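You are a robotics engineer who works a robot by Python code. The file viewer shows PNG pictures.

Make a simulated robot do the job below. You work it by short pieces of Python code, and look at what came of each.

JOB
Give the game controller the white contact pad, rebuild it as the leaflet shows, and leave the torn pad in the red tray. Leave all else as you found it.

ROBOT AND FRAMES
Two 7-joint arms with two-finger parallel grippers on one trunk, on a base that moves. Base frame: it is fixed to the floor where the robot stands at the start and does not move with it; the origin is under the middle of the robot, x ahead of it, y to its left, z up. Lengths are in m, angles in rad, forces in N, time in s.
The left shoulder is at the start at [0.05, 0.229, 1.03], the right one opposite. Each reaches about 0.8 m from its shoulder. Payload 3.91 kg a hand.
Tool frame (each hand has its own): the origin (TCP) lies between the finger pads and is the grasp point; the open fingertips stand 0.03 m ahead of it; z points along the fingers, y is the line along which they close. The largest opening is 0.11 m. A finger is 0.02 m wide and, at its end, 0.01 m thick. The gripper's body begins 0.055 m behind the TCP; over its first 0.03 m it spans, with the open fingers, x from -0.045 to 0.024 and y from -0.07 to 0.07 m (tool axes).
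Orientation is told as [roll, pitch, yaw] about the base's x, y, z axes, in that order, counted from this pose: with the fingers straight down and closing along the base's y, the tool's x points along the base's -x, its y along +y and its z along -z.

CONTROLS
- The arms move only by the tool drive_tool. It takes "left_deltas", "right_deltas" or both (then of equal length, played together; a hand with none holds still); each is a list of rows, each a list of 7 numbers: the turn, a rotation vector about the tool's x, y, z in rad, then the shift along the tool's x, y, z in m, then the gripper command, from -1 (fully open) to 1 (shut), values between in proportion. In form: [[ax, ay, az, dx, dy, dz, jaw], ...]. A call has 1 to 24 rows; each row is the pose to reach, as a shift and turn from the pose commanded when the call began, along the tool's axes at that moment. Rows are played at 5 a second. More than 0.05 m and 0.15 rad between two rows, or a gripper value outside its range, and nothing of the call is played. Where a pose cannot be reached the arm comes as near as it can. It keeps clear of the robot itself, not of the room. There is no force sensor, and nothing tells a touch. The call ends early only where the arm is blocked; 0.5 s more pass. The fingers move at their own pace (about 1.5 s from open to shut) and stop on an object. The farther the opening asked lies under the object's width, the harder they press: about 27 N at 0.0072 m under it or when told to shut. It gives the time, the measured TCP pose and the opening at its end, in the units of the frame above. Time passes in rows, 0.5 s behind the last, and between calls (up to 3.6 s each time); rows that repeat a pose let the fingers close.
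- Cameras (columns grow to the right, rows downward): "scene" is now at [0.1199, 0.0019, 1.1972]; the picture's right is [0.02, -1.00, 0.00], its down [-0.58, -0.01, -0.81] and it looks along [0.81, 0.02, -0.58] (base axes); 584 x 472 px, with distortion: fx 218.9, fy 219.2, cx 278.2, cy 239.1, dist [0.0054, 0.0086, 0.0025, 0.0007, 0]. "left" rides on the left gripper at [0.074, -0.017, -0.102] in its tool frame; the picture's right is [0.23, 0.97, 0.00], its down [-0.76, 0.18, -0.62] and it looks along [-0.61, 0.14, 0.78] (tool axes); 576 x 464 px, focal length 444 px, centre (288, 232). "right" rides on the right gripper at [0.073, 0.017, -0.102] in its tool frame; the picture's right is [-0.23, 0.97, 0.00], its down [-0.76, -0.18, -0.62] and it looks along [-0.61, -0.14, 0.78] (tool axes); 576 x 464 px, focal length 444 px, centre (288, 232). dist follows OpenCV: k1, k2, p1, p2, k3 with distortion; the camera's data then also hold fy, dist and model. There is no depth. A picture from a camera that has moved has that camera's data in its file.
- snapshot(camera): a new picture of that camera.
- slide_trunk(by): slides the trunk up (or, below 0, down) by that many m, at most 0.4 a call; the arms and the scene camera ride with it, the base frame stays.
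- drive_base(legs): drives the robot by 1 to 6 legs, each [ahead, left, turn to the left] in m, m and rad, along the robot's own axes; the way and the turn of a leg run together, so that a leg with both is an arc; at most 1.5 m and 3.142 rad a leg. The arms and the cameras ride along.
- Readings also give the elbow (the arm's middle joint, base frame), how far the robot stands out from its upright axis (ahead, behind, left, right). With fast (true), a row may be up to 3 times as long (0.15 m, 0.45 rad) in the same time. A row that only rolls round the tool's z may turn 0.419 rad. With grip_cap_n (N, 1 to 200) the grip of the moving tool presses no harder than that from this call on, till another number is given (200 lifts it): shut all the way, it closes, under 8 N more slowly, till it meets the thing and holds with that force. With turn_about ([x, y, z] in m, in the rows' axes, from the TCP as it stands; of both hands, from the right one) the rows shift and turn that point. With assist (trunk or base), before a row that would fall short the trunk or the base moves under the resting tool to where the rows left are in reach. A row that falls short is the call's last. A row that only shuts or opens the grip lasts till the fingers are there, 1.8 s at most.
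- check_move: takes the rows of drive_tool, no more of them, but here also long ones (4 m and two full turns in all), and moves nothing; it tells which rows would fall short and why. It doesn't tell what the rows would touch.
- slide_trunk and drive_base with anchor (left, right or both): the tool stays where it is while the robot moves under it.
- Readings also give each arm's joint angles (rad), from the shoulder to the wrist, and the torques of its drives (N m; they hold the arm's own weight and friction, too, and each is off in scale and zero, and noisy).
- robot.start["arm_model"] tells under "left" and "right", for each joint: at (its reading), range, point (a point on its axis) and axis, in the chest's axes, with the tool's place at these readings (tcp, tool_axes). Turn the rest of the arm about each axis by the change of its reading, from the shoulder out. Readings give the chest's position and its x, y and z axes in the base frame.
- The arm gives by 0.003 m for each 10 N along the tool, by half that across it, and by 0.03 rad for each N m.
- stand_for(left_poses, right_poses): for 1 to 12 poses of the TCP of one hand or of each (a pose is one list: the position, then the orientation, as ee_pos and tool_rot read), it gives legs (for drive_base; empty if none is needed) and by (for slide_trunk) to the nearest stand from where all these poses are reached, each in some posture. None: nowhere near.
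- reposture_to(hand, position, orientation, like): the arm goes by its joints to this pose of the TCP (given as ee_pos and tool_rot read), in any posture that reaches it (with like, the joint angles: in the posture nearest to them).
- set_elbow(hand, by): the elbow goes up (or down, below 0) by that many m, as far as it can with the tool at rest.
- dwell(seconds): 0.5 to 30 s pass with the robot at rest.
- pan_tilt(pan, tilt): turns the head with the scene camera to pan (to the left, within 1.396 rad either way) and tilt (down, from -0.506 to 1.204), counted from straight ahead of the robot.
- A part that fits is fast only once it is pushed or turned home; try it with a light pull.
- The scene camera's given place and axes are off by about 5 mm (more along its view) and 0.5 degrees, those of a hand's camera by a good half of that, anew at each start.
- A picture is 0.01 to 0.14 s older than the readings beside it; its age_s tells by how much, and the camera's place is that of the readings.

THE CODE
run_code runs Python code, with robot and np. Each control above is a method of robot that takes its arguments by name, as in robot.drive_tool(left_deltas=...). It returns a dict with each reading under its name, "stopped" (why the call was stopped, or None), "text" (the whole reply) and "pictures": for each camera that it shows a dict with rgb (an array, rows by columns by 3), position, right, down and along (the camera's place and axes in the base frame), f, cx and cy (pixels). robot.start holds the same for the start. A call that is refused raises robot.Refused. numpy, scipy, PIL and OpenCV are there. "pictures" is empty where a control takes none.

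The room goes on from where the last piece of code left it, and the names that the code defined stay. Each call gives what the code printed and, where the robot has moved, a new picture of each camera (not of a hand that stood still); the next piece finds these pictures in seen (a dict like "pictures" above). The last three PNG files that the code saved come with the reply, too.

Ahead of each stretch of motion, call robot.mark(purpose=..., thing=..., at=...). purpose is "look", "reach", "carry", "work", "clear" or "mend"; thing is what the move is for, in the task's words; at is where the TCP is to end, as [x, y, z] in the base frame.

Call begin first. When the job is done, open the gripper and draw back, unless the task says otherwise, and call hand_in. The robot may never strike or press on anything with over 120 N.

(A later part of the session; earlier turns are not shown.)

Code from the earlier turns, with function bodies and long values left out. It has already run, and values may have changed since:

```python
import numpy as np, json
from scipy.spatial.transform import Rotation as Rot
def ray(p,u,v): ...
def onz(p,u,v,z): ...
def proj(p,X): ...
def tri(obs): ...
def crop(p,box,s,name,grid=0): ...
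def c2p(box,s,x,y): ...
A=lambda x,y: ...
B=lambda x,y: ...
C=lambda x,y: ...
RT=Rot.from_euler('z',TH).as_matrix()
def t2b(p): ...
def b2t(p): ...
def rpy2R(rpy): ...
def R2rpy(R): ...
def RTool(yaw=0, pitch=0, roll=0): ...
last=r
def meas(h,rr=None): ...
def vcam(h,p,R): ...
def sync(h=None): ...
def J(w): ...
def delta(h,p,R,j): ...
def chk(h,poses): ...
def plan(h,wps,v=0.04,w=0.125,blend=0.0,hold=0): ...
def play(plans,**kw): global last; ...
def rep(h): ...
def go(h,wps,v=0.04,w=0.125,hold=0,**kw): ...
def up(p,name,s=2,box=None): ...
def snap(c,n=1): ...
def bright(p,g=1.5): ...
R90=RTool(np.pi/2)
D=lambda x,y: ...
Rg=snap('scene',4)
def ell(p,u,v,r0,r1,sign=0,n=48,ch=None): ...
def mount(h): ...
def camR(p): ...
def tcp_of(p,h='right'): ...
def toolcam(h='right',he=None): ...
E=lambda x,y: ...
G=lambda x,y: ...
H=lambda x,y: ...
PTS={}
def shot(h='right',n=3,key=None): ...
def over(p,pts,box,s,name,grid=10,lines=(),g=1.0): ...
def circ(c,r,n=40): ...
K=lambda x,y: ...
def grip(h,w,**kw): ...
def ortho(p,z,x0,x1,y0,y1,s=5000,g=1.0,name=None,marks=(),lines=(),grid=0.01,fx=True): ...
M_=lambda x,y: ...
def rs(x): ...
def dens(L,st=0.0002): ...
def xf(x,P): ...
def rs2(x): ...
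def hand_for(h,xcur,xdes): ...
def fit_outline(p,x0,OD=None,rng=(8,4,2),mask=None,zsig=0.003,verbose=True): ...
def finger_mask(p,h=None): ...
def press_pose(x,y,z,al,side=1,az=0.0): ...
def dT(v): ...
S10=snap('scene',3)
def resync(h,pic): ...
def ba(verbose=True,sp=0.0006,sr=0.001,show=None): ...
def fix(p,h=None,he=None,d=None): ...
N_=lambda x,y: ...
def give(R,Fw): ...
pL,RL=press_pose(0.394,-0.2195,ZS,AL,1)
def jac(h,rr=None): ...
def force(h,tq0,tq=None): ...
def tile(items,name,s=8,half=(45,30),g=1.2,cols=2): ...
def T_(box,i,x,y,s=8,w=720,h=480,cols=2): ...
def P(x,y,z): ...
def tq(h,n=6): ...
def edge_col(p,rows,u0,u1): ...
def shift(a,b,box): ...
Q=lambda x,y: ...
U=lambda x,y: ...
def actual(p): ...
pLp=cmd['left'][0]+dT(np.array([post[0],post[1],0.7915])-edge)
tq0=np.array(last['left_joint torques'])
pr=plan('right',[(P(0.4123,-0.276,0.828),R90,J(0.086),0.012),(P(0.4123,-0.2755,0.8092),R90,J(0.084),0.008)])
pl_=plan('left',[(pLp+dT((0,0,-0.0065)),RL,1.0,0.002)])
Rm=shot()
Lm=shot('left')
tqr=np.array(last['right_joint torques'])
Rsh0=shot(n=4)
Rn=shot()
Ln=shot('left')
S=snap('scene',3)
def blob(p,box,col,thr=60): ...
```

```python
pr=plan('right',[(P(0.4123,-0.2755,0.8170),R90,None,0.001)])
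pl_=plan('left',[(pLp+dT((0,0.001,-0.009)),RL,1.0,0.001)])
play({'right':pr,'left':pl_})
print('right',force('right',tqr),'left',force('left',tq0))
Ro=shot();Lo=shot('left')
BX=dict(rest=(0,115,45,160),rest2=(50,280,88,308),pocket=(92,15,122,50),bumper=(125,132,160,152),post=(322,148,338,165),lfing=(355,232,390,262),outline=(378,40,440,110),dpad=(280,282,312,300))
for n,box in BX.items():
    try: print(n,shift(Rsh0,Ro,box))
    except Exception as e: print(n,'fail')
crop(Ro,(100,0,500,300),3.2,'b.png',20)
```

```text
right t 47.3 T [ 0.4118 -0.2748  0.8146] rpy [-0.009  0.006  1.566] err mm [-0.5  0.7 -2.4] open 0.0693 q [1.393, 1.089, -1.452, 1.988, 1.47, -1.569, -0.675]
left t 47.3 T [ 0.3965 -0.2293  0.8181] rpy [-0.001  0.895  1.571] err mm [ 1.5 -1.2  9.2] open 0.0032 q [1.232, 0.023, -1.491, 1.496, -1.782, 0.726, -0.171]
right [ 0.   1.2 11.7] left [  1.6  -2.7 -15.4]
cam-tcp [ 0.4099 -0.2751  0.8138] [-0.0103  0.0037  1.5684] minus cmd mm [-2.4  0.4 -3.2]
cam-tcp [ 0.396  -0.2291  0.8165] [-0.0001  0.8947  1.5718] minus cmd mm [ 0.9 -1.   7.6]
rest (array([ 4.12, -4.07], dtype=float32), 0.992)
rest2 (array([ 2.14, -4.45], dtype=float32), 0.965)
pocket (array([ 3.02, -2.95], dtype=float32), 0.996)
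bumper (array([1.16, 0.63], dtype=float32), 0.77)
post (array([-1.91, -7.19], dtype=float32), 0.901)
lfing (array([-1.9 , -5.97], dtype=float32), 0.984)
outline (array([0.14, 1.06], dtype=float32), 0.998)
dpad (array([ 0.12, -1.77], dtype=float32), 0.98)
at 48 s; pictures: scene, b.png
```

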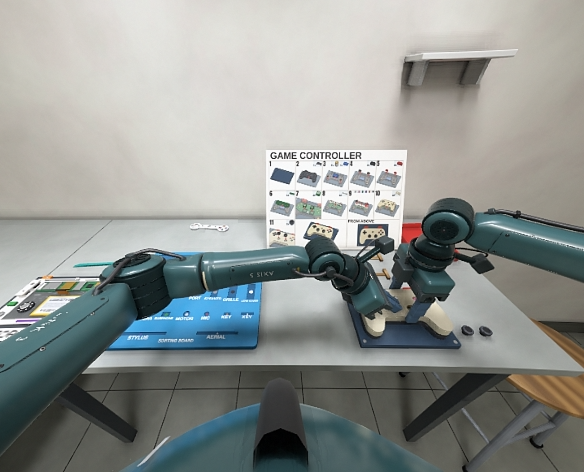

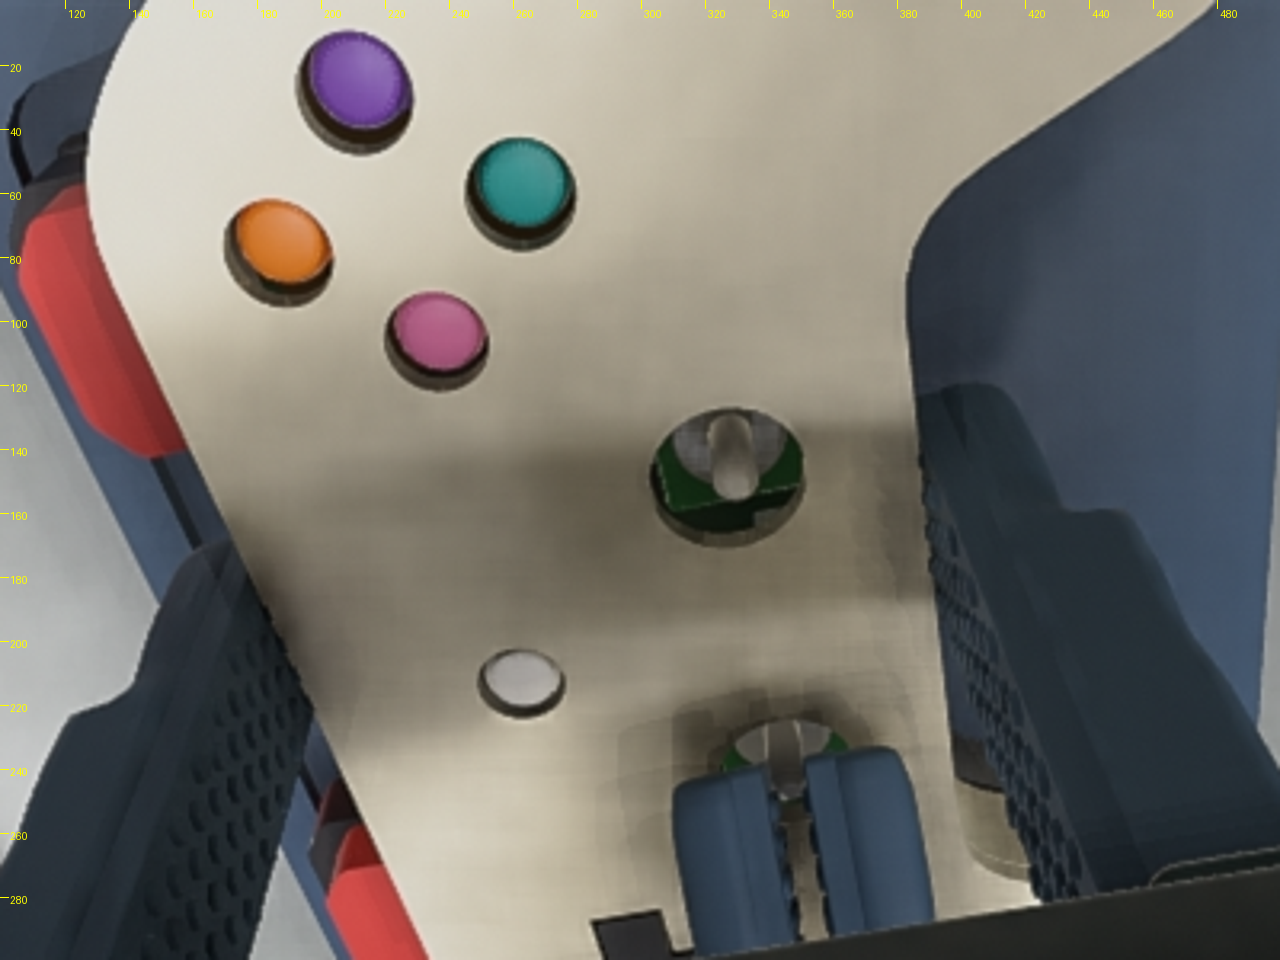

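```python
robot.mark(purpose="clear",thing="stick post",at=(pLp+dT((0,0.14,0.08))).tolist())
pr=plan('right',[(P(0.4123,-0.2755,0.8118),R90,None,0.002)])
pl_=plan('left',[(pLp+dT((0,0,-0.001)),RL,1.0,0.003)])
play({'right':pr,'left':pl_})
print('right',force('right',tqr),'left',force('left',tq0))
grip('left',0.014)
go('left',[(pLp+dT((0,0.006,0.014)),RL,None,0.007),(pLp+dT((0,0.05,0.045)),RL,None,0.025)])
print('right',force('right',tqr))
Rp=shot();Lp=shot('left')
for n,box in BX.items():
    try: print(n,shift(Rsh0,Rp,box))
    except Exception as e: print(n,'fail')
crop(Rp,(100,0,500,300),3.2,'b.png',20);crop(Lp,(50,0,450,300),3.2,'a.png',20)
```

```text
right t 49.1 T [ 0.4122 -0.2753  0.8126] rpy [-0.004 -0.007  1.567] err mm [-0.1  0.2  0.8] open 0.0693 q [1.388, 1.093, -1.447, 1.983, 1.478, -1.562, -0.684]
left t 49.1 T [ 0.3971 -0.2301  0.8184] rpy [0.005 0.878 1.578] err mm [ 2.1 -1.   1.5] open 0.0032 q [1.241, 0.016, -1.491, 1.489, -1.777, 0.744, -0.164]
right [ 2.7 -1.  -1.1] left [-0.1 -1.5 -3.3]
left t 54.3 T [ 0.397  -0.2299  0.8179] rpy [0.005 0.879 1.577] err mm [ 2.  -0.8  1. ] open 0.0088 q [1.239, 0.016, -1.492, 1.491, -1.778, 0.742, -0.166]
left t 56.1 T [ 0.3952 -0.178   0.8626] rpy [0.004 0.878 1.576] err mm [ 0.1  1.1 -0.3] open 0.014 q [1.306, 0.176, -1.429, 1.686, -1.726, 0.819, -0.122]
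right [ 1.8 -1.  -1.2]
cam-tcp [ 0.4118 -0.276   0.812 ] [-0.004  -0.0073  1.5679] minus cmd mm [-0.5 -0.5  0.2]
cam-tcp [ 0.3939 -0.179   0.8623] [0.0026 0.8778 1.5761] minus cmd mm [-1.2  0.1 -0.5]
rest (array([ 1.75, -3.57], dtype=float32), 0.997)
rest2 (array([ 1.57, -4.26], dtype=float32), 0.977)
pocket (array([ 1.17, -3.17], dtype=float32), 0.979)
bumper (array([-0.12, -1.2 ], dtype=float32), 0.824)
post (array([-1.71, -5.02], dtype=float32), 0.911)
lfing (array([-21.98, -19.31], dtype=float32), 0.831)
outline (array([0.32, 1.5 ], dtype=float32), 0.991)
dpad (array([-0.01, -2.62], dtype=float32), 0.967)
at 56 s; pictures: scene, left, b.png, a.png
```

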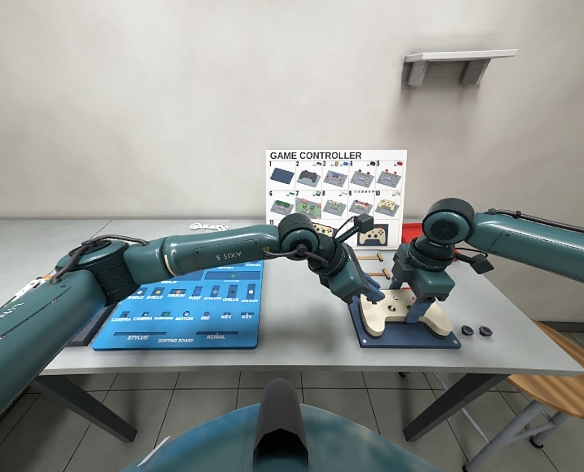

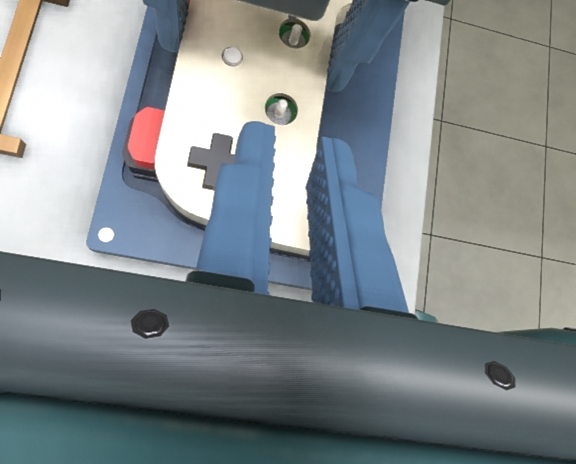

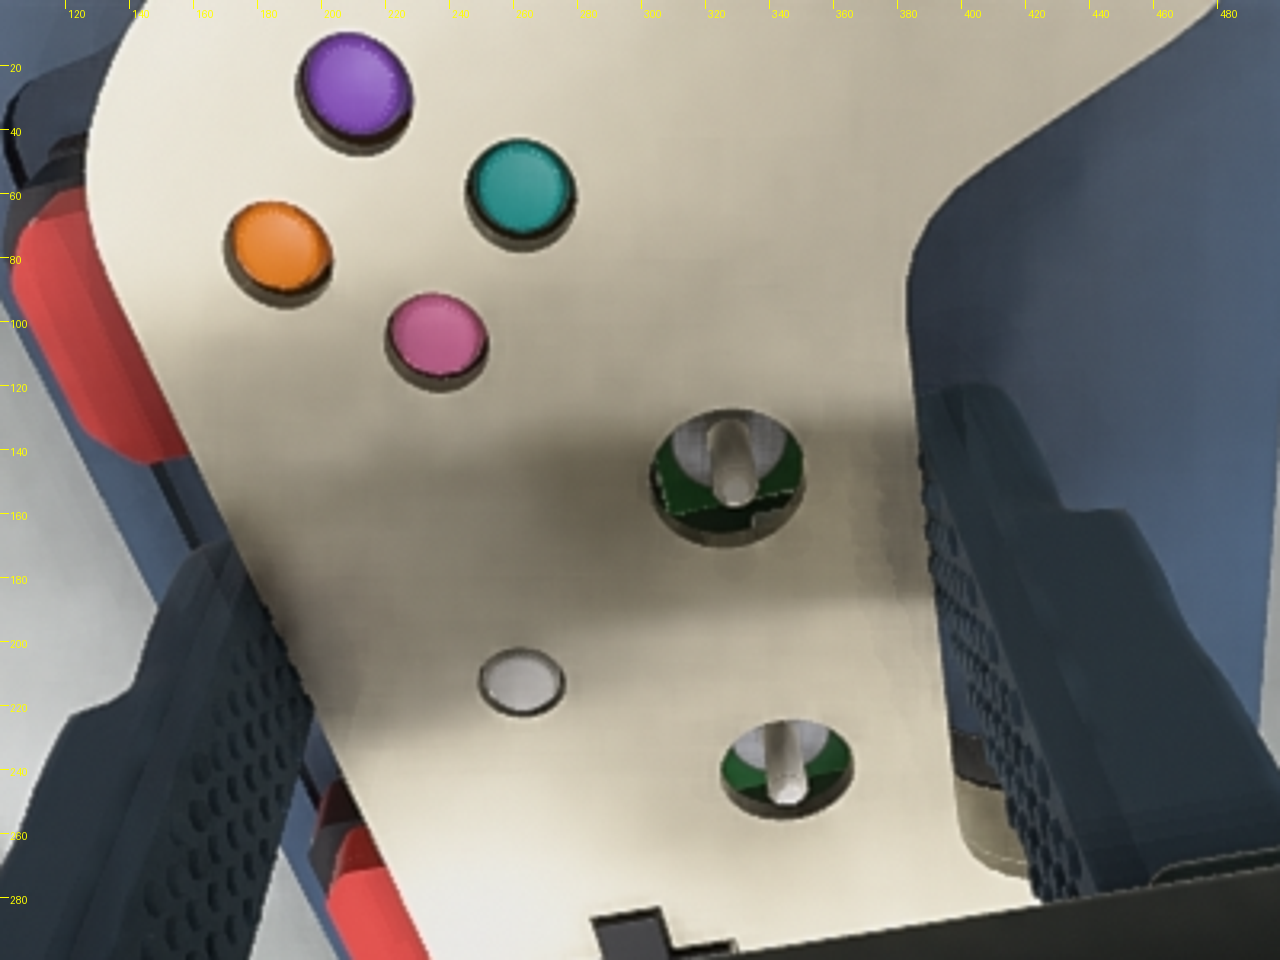

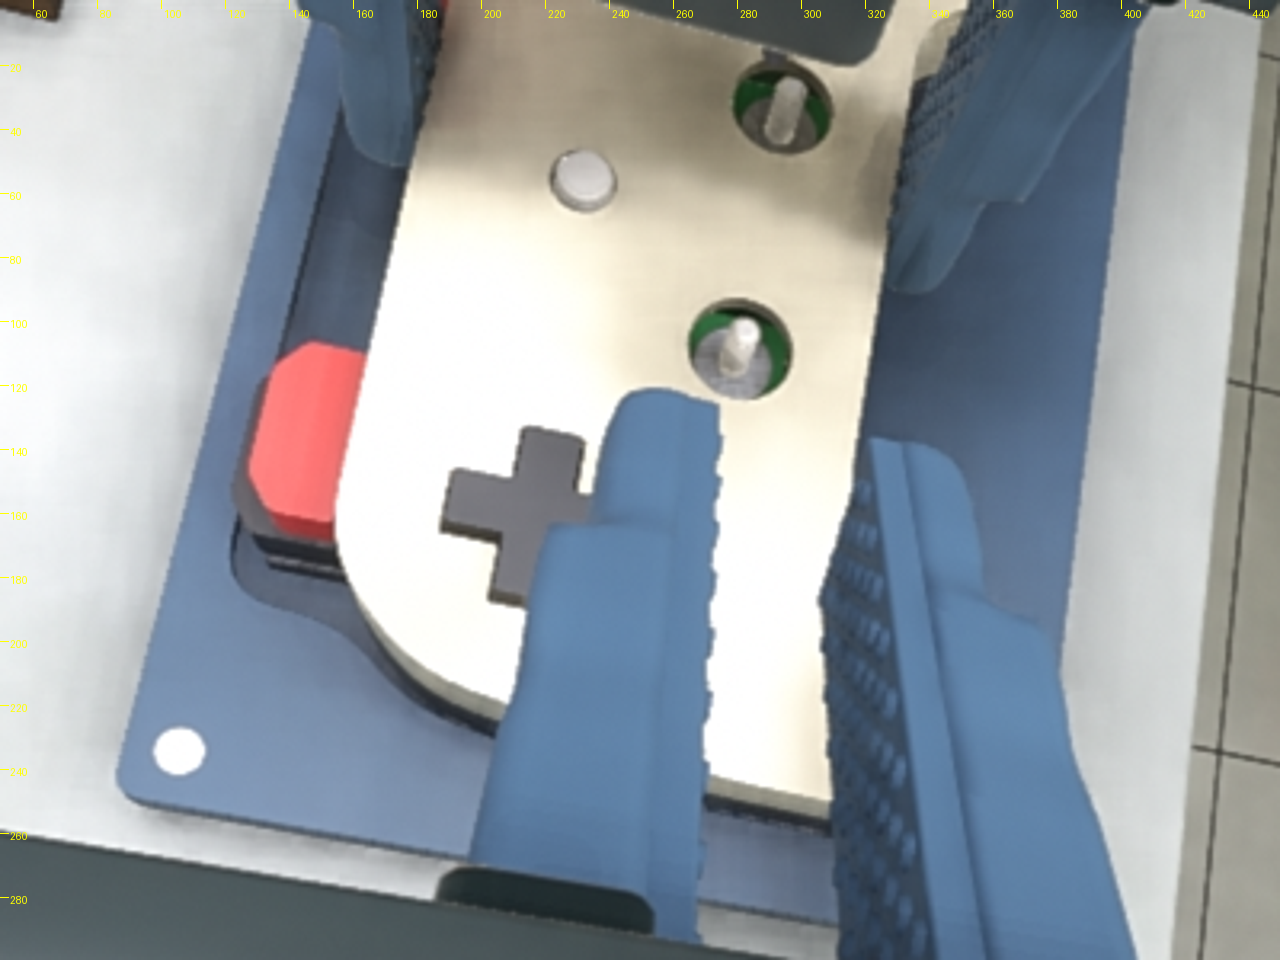

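```python
ZT=0.75
ortho(Rg,ZT,0.28,0.85,-0.6,0.35,s=1500,name='a.png',grid=0.05,marks=[(0.5165,-0.2083),(0.3396,-0.1754),(0.4648,-0.1754),(0.2996,-0.3)])
ortho(S10,ZT,0.28,0.85,-0.6,0.35,s=1500,name='b.png',grid=0.05,marks=[(0.5165,-0.2083),(0.3396,-0.1754),(0.4648,-0.1754),(0.2996,-0.3)])
```

```text
at 56 s; pictures: a.png, b.png
```

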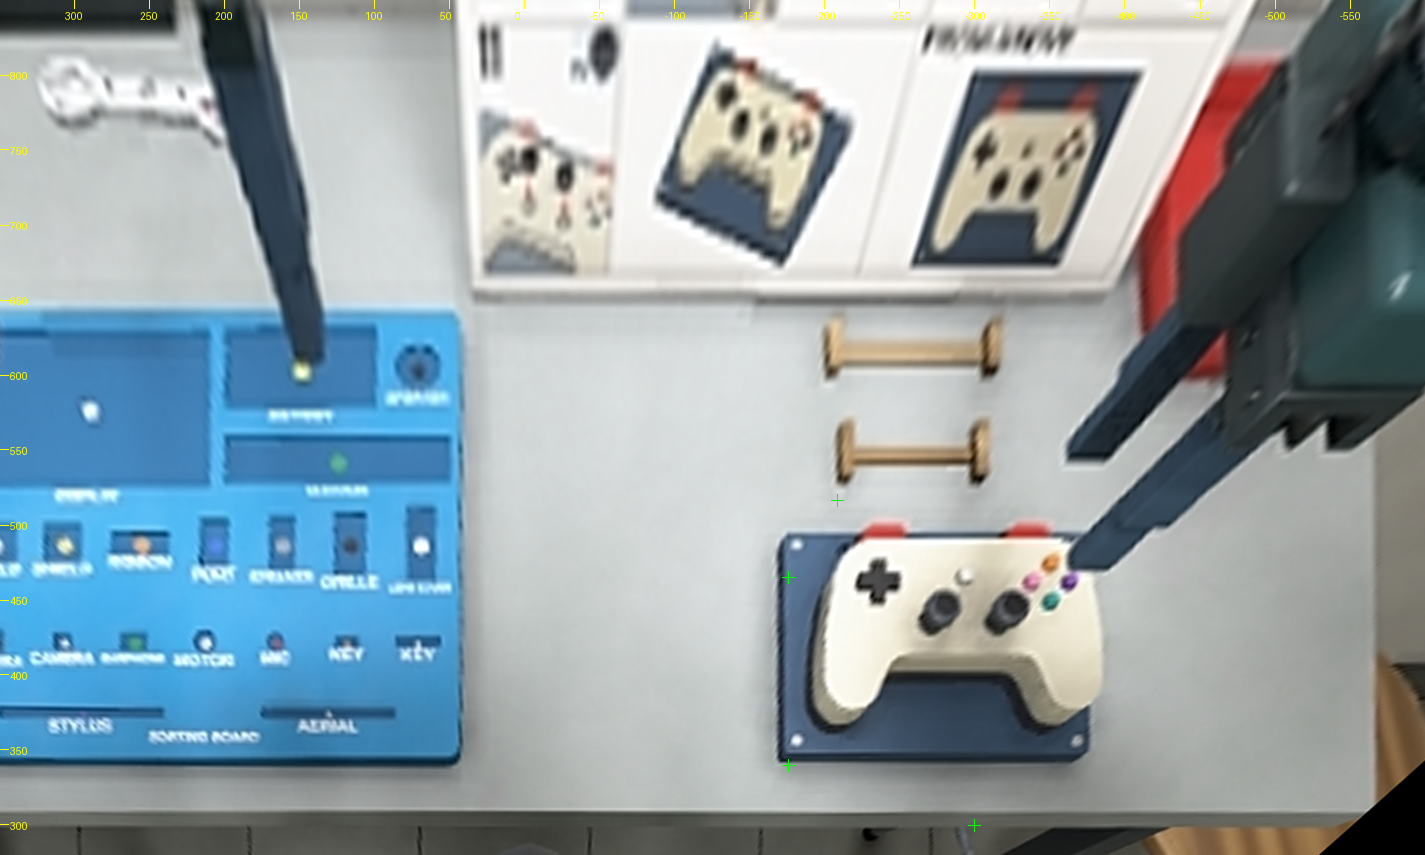

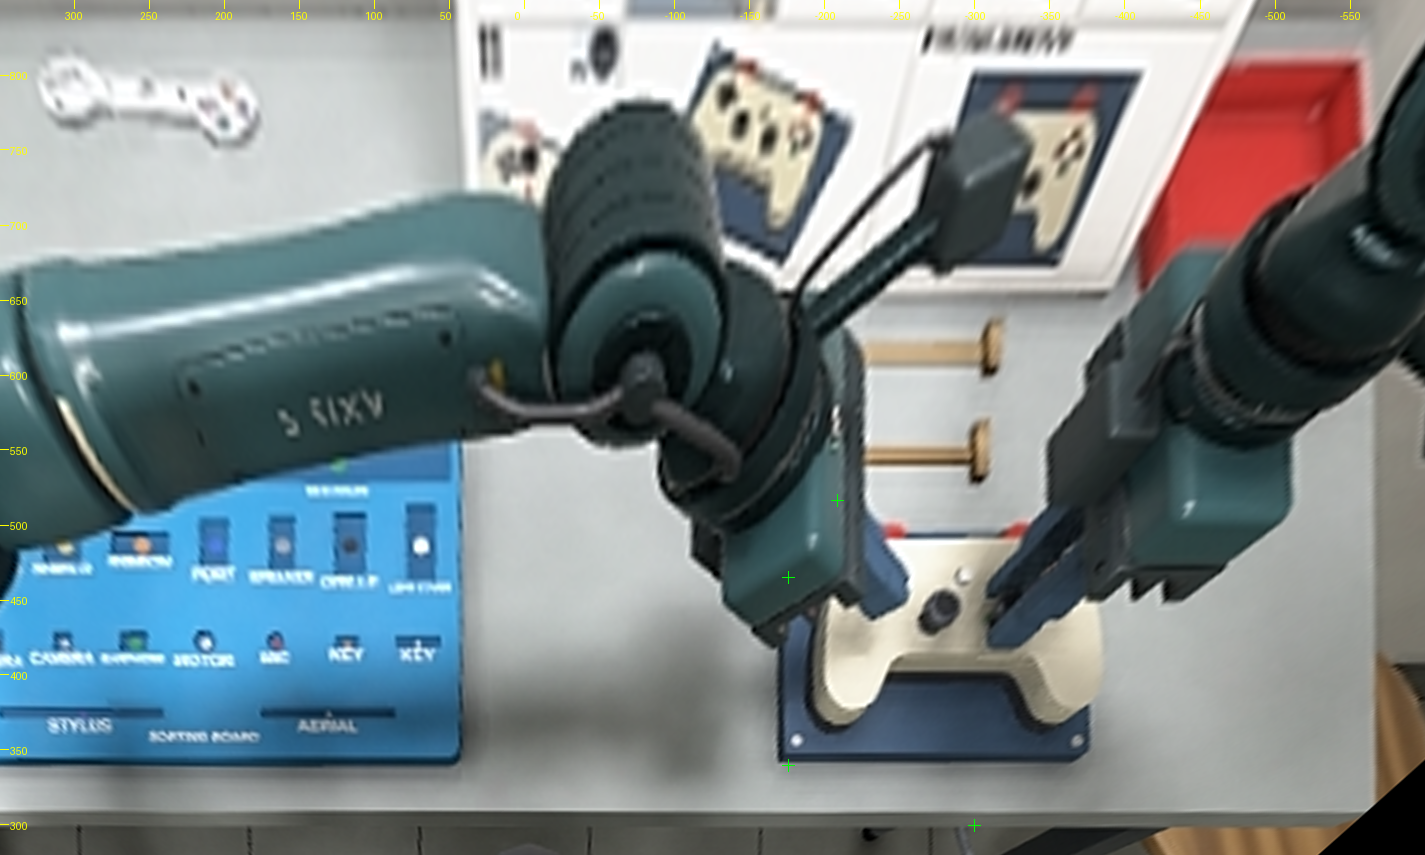

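```python
Rsh=RT@Rot.from_euler('x',0.018).as_matrix()@rpy2R([0,0,np.pi/2])
robot.mark(purpose="carry",thing="top shell",at=P(0.55,-0.09,0.787).tolist())
pr=plan('right',[(P(0.4123,-0.2760,0.818),Rsh,None,0.003),(P(0.4123,-0.2760,0.828),Rsh,None,0.005),(P(0.4123,-0.2760,0.846),Rsh,None,0.012)])
pl_=plan('left',[(P(0.385,-0.02,0.872),RL,None,0.03)])
play({'right':pr,'left':pl_})
print('right',force('right',tqr))
Rq=shot();S=snap('scene',4)
crop(Rq,(100,0,500,300),3.2,'b.png',20);crop(S,(335,260,475,360),9,'c.png',10)
```

```text
right t 58.0 T [ 0.4127 -0.2746  0.8468] rpy [-0.002 -0.019  1.568] err mm [0.4 1.4 0.8] open 0.0693 q [1.442, 1.096, -1.398, 1.986, 1.548, -1.632, -0.686]
left t 58.0 T [ 0.3862 -0.0187  0.8703] rpy [0.004 0.878 1.576] err mm [ 1.2  1.3 -1.7] open 0.014 q [1.239, 0.688, -1.325, 2.042, -1.525, 0.867, -0.333]
right [ 2.3 -0.7 -1.8]
cam-tcp [ 0.4099 -0.2734  0.8461] [-0.0028 -0.0182  1.5673] minus cmd mm [-2.4  2.6  0.1]
at 58 s; pictures: scene, right, left, b.png, c.png
```

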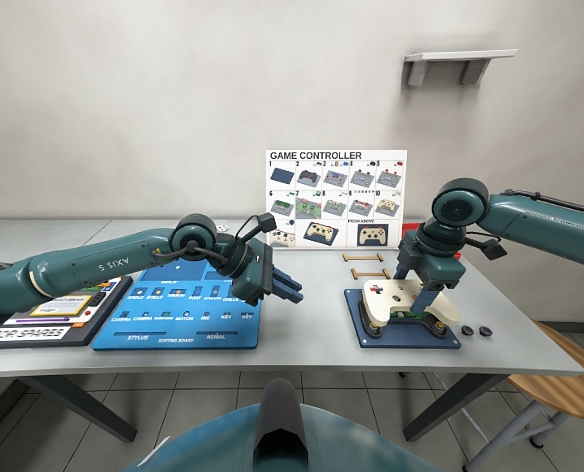

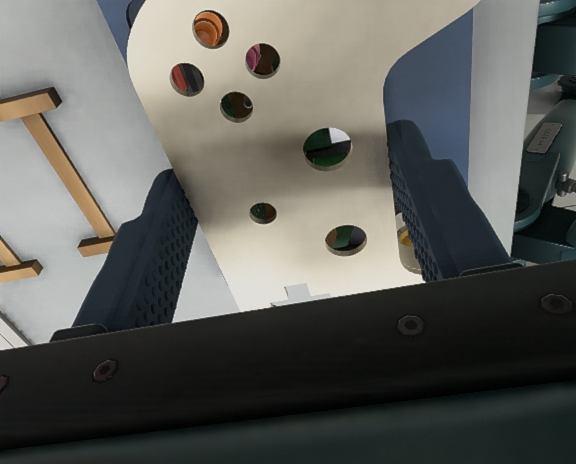

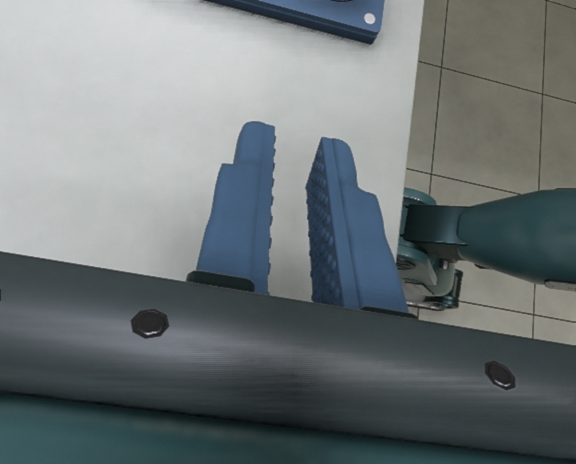

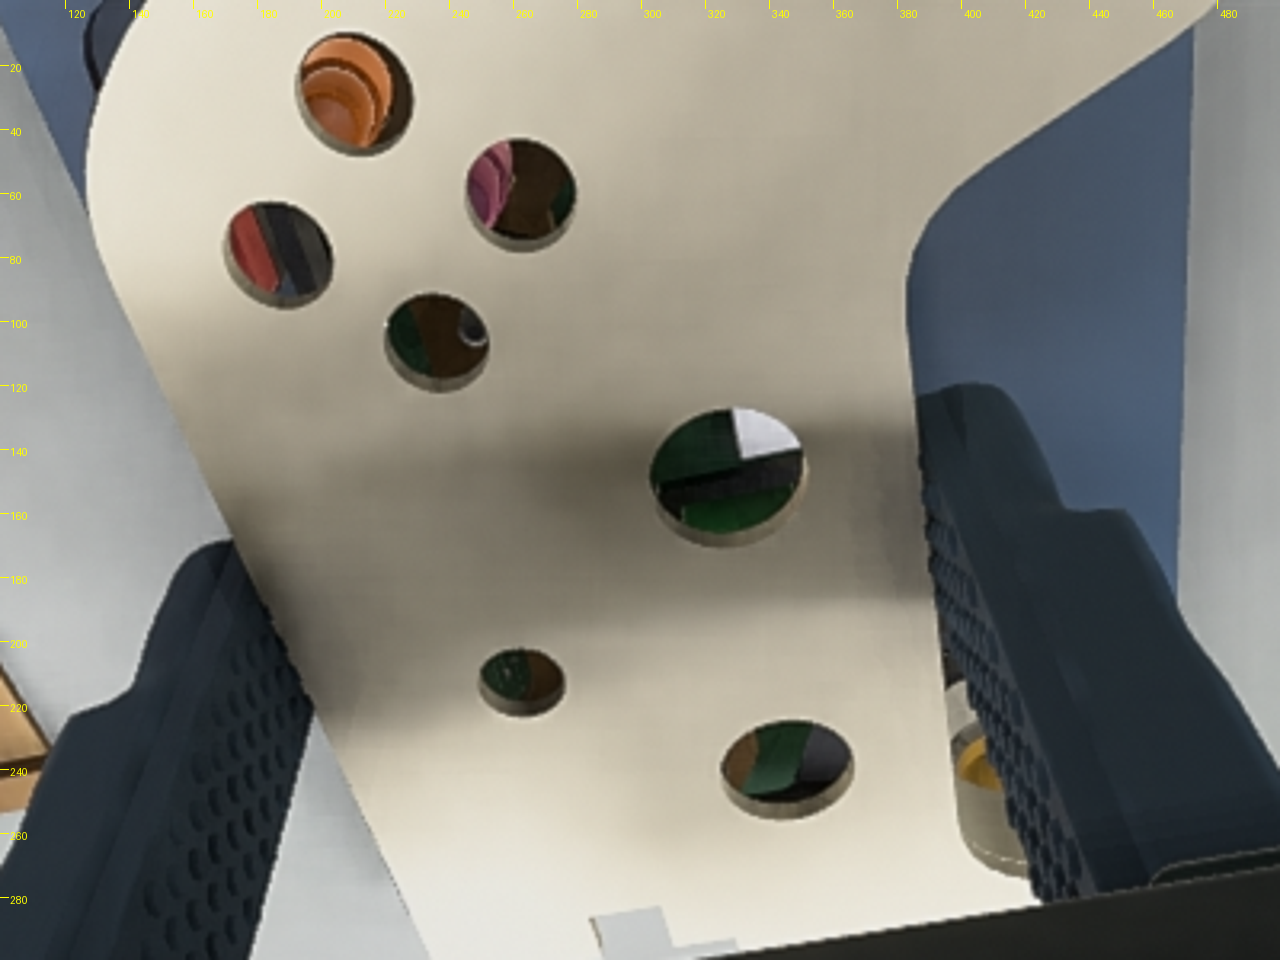

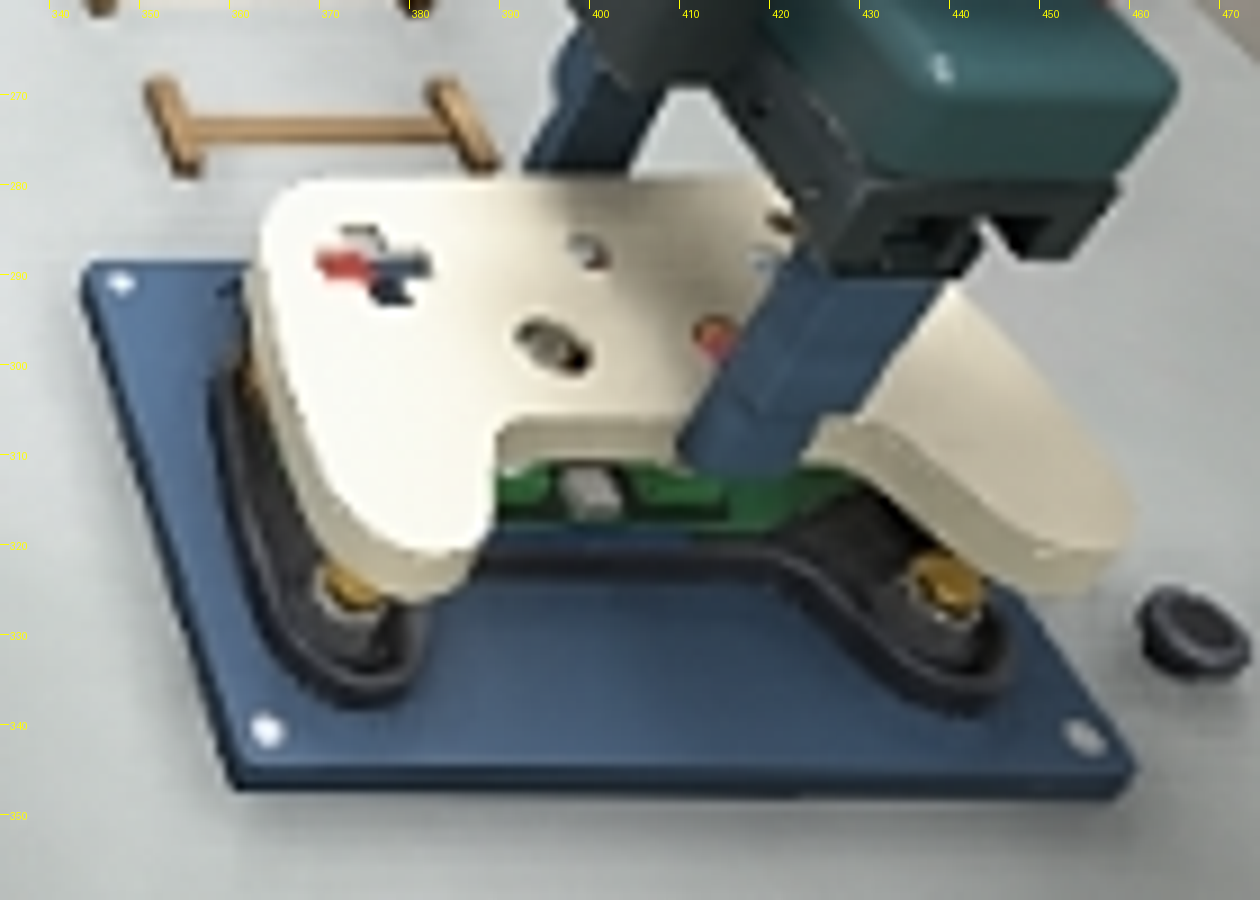

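```python
go('right',[(P(0.425,-0.255,0.852),Rsh,None,0.02),(P(0.54,-0.10,0.835),Rsh,None),(P(0.55,-0.09,0.81),Rsh,None,0.025),(P(0.55,-0.09,0.794),Rsh,None,0.012)],v=0.035)
tqr=np.array(last['right_joint torques']);Ra=shot()
go('right',[(P(0.55,-0.09,0.7875),Rsh,None,0.0025)])
print('right',force('right',tqr))
Rb=shot();print(shift(Ra,Rb,BX['outline']));S=snap('scene',4)
crop(S,(335,260,475,360),9,'c.png',10)
```

```text
right t 60.6 T [ 0.5503 -0.089   0.7951] rpy [-0.002 -0.019  1.568] err mm [0.3 1.  1.1] open 0.0693 q [1.426, 0.333, -1.484, 1.227, 1.438, -1.546, -0.681]
cam-tcp [ 0.5502 -0.0889  0.7939] [-0.0018 -0.017   1.5655] minus cmd mm [ 0.2  1.1 -0.1]
right t 61.7 T [ 0.5503 -0.0889  0.7877] rpy [-0.002 -0.019  1.568] err mm [0.3 1.1 0.2] open 0.0693 q [1.415, 0.332, -1.487, 1.222, 1.431, -1.536, -0.684]
right [ 0.2  0.2 -0.6]
cam-tcp [ 0.5496 -0.0885  0.7889] [-0.0024 -0.0181  1.5686] minus cmd mm [-0.4  1.5  1.4]
(array([0.24, 0.02], dtype=float32), 0.976)
at 62 s; pictures: scene, right, c.png
```

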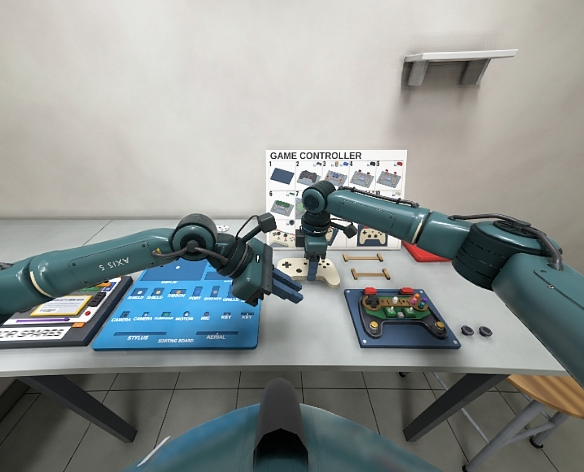

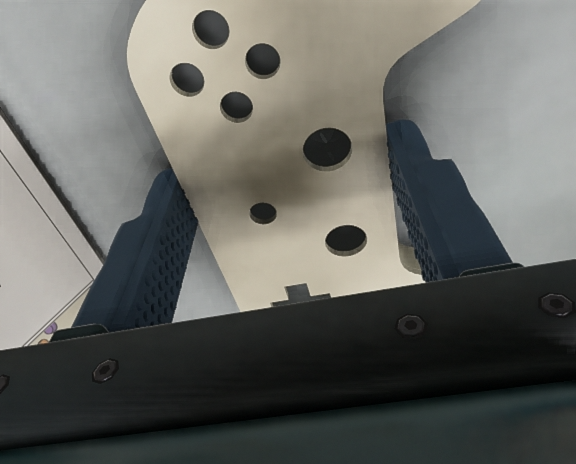

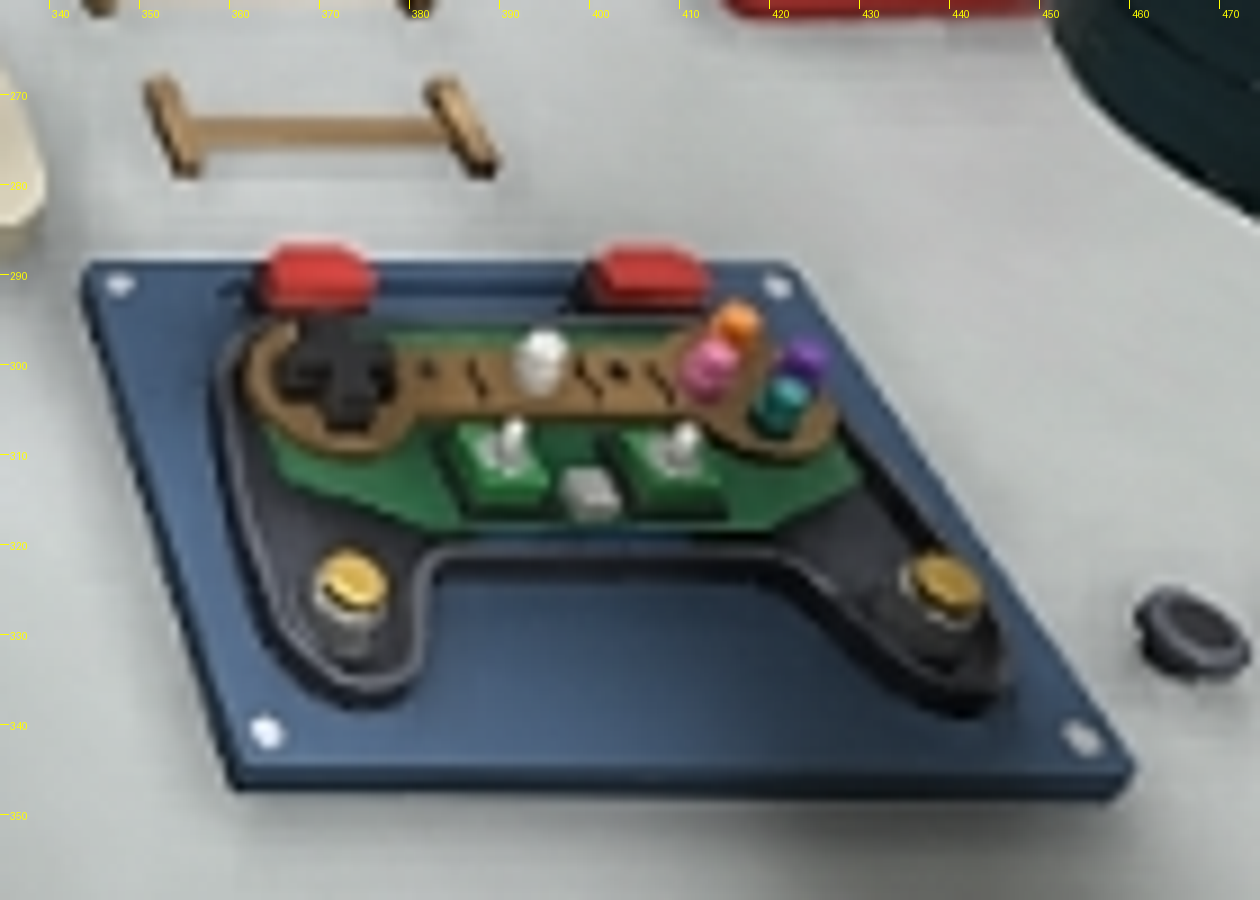

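```python
t1=np.array(last['right_joint torques'])
go('right',[(P(0.55,-0.09,0.7845),Rsh,None,0.002)])
print('right',force('right',(tqr+t1)/2))
Rc_=shot();print(shift(Ra,Rc_,BX['outline']),shift(Rb,Rc_,(10,290,70,340)),shift(Ra,Rb,(10,290,70,340)))
```

```text
right t 62.6 T [ 0.5517 -0.0895  0.7881] rpy [-0.001 -0.027  1.569] err mm [1.7 0.5 3.6] open 0.0693 q [1.41, 0.335, -1.484, 1.223, 1.433, -1.529, -0.689]
right [-0.1 -1.3 -3.7]
cam-tcp [ 0.55   -0.0893  0.7876] [-0.0022 -0.0274  1.5689] minus cmd mm [-0.   0.7  3.1]
(array([ 0.27, -0.01], dtype=float32), 0.976) (array([-0.62,  0.61], dtype=float32), 0.988) (array([ 0.72, -0.21], dtype=float32), 0.896)
at 63 s; pictures: scene
```

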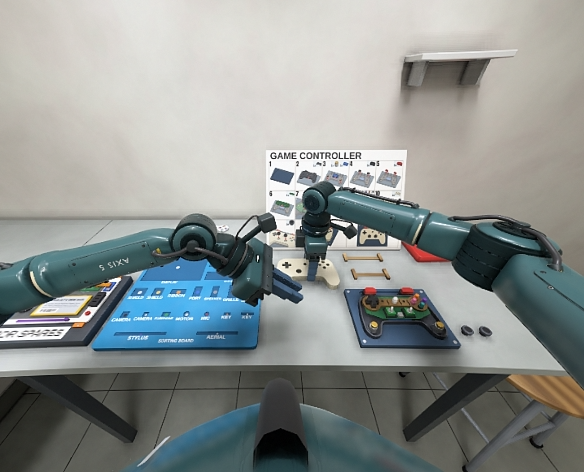

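```python
robot.mark(purpose="clear",thing="top shell",at=P(0.55,-0.09,0.825).tolist())
q=P(0.55,-0.09,0.7868)
play({'right':[(q,Rsh,J(0.066)),(q,Rsh,J(0.085))]})
Rshell_down=shot()
robot.mark(purpose="reach",thing="pink button",at=P(0.4198,-0.3005,0.816).tolist())
go('right',[(P(0.55,-0.09,0.812),Rsh,None,0.015),(P(0.52,-0.14,0.85),R90,J(0.07)),(P(0.425,-0.29,0.852),R90,J(0.022)),(P(0.4198,-0.3005,0.842),R90,J(0.02),0.015)],v=0.035)
B1=shot(n=4,key='B1');S=snap('scene',4)
crop(B1,(100,0,500,300),3.4,'a.png',20);crop(S,(260,240,480,360),6,'c.png',10)
```

```text
right t 63.3 T [ 0.5503 -0.0902  0.7884] rpy [-0.005 -0.02   1.569] err mm [ 0.3 -0.2  1.6] open 0.0853 q [1.412, 0.335, -1.485, 1.225, 1.429, -1.534, -0.686]
cam-tcp [ 0.5503 -0.0892  0.7869] [-0.0017 -0.0205  1.566 ] minus cmd mm [0.3 0.8 0.1]
right t 65.9 T [ 0.4186 -0.3009  0.8424] rpy [ 0.003 -0.007  1.57 ] err mm [-1.2 -0.4  0.4] open 0.0204 q [1.442, 1.133, -1.403, 1.937, 1.543, -1.635, -0.775]
cam-tcp [ 0.4191 -0.3015  0.8419] [ 0.0009 -0.006   1.5689] minus cmd mm [-0.7 -1.  -0.1]
at 66 s; pictures: scene, right, a.png, c.png
```

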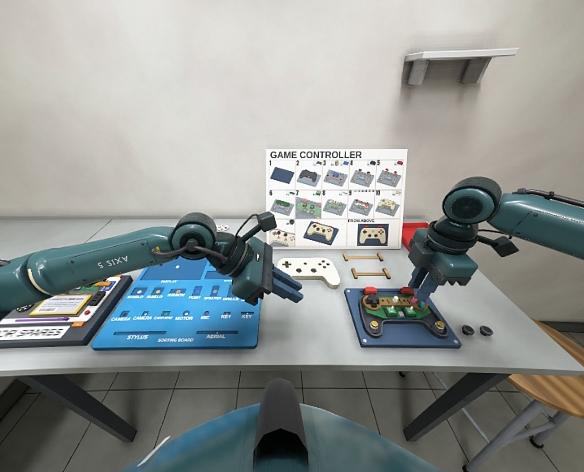

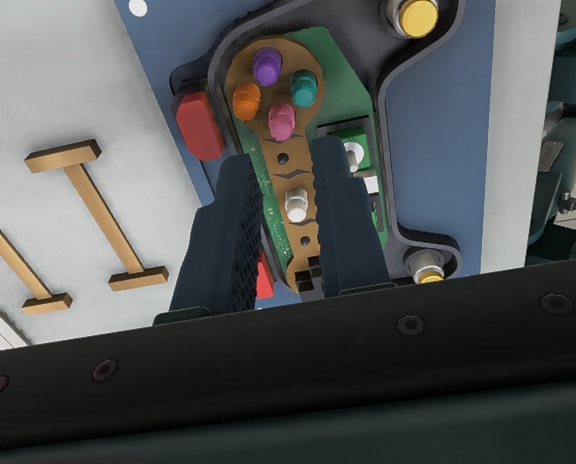

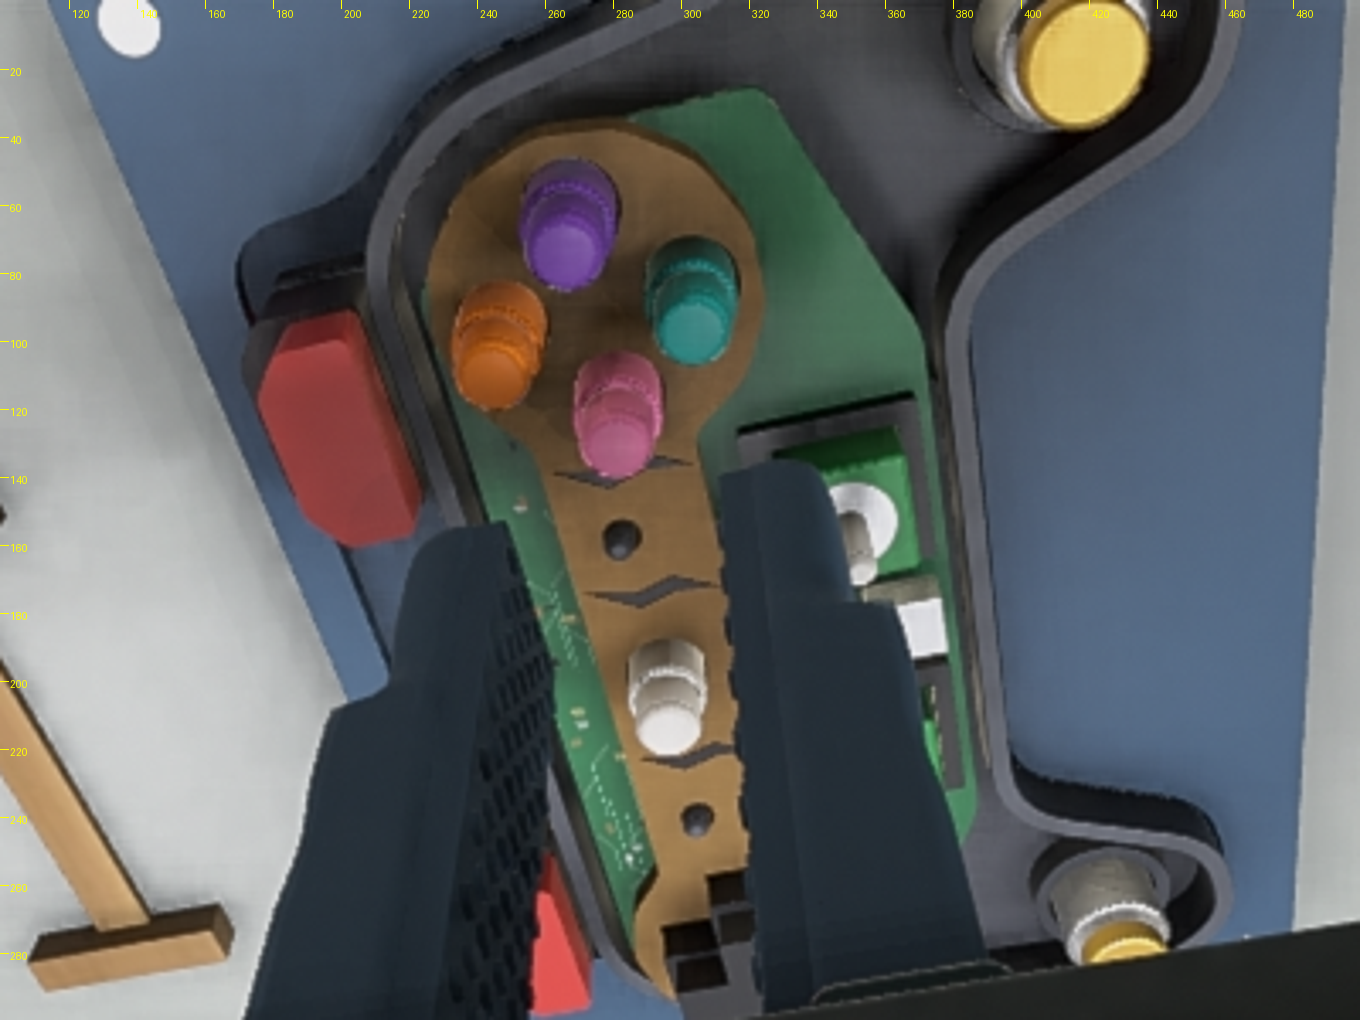

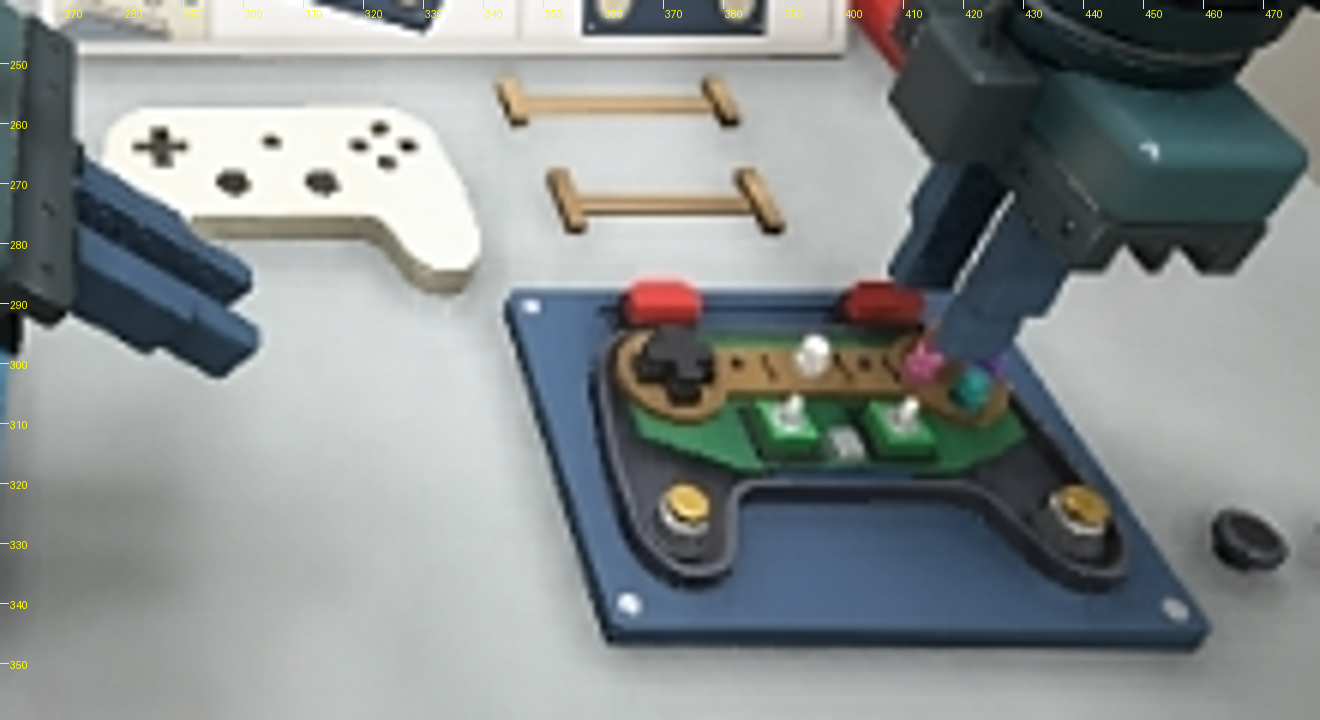

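```python
V=lambda x,y:c2p((100,0),3.4,x,y)
c=fix(B1)
for n,q in dict(purple=(563,257),teal=(693,333),orange=(493,378),pink=(617,448),white=(668,732)).items(): print(n,b2t(onz(c,*V(*q),0.792)))
print('post',b2t(onz(c,*V(863,570),0.7965)),'rest',b2t(onz(c,*V(46,992),0.758)),PTS['rBLt'],b2t(onz(c,*V(227,960),0.758)),PTS['rFLt'])
L=[]
for n,q in dict(purple=(563,257),teal=(693,333),orange=(493,378),pink=(617,448),white=(668,732)).items():
    t=b2t(onz(c,*V(*q),0.792));k=0.0005 if n=='white' else 0
    L+=[circ(t-[0,0,0.001],0.0045-k),circ(t-[0,0,0.007],0.0055-k),circ(t-[0,0,0.014],0.0055-k)]
over(B1,[],(215,30,335,150),10,'a.png',10,lines=L,g=1.3)
crop(bright(B1,1.3),(215,30,335,150),10,'b.png',10)
crop(bright(B1,1.3),(250,140,350,300),7,'c.png',10)
```

```text
purple [ 0.4198 -0.3285  0.792 ]
teal [ 0.4083 -0.3172  0.792 ]
orange [ 0.4308 -0.3173  0.792 ]
pink [ 0.4195 -0.306   0.792 ]
white [ 0.4227 -0.2653  0.792 ]
post [ 0.3946 -0.2864  0.7965] rest [ 0.5514 -0.209   0.758 ] [ 0.5521 -0.2083  0.7583] [ 0.5159 -0.209   0.758 ] [ 0.5166 -0.2083  0.7579]
at 66 s; pictures: a.png, b.png, c.png
```

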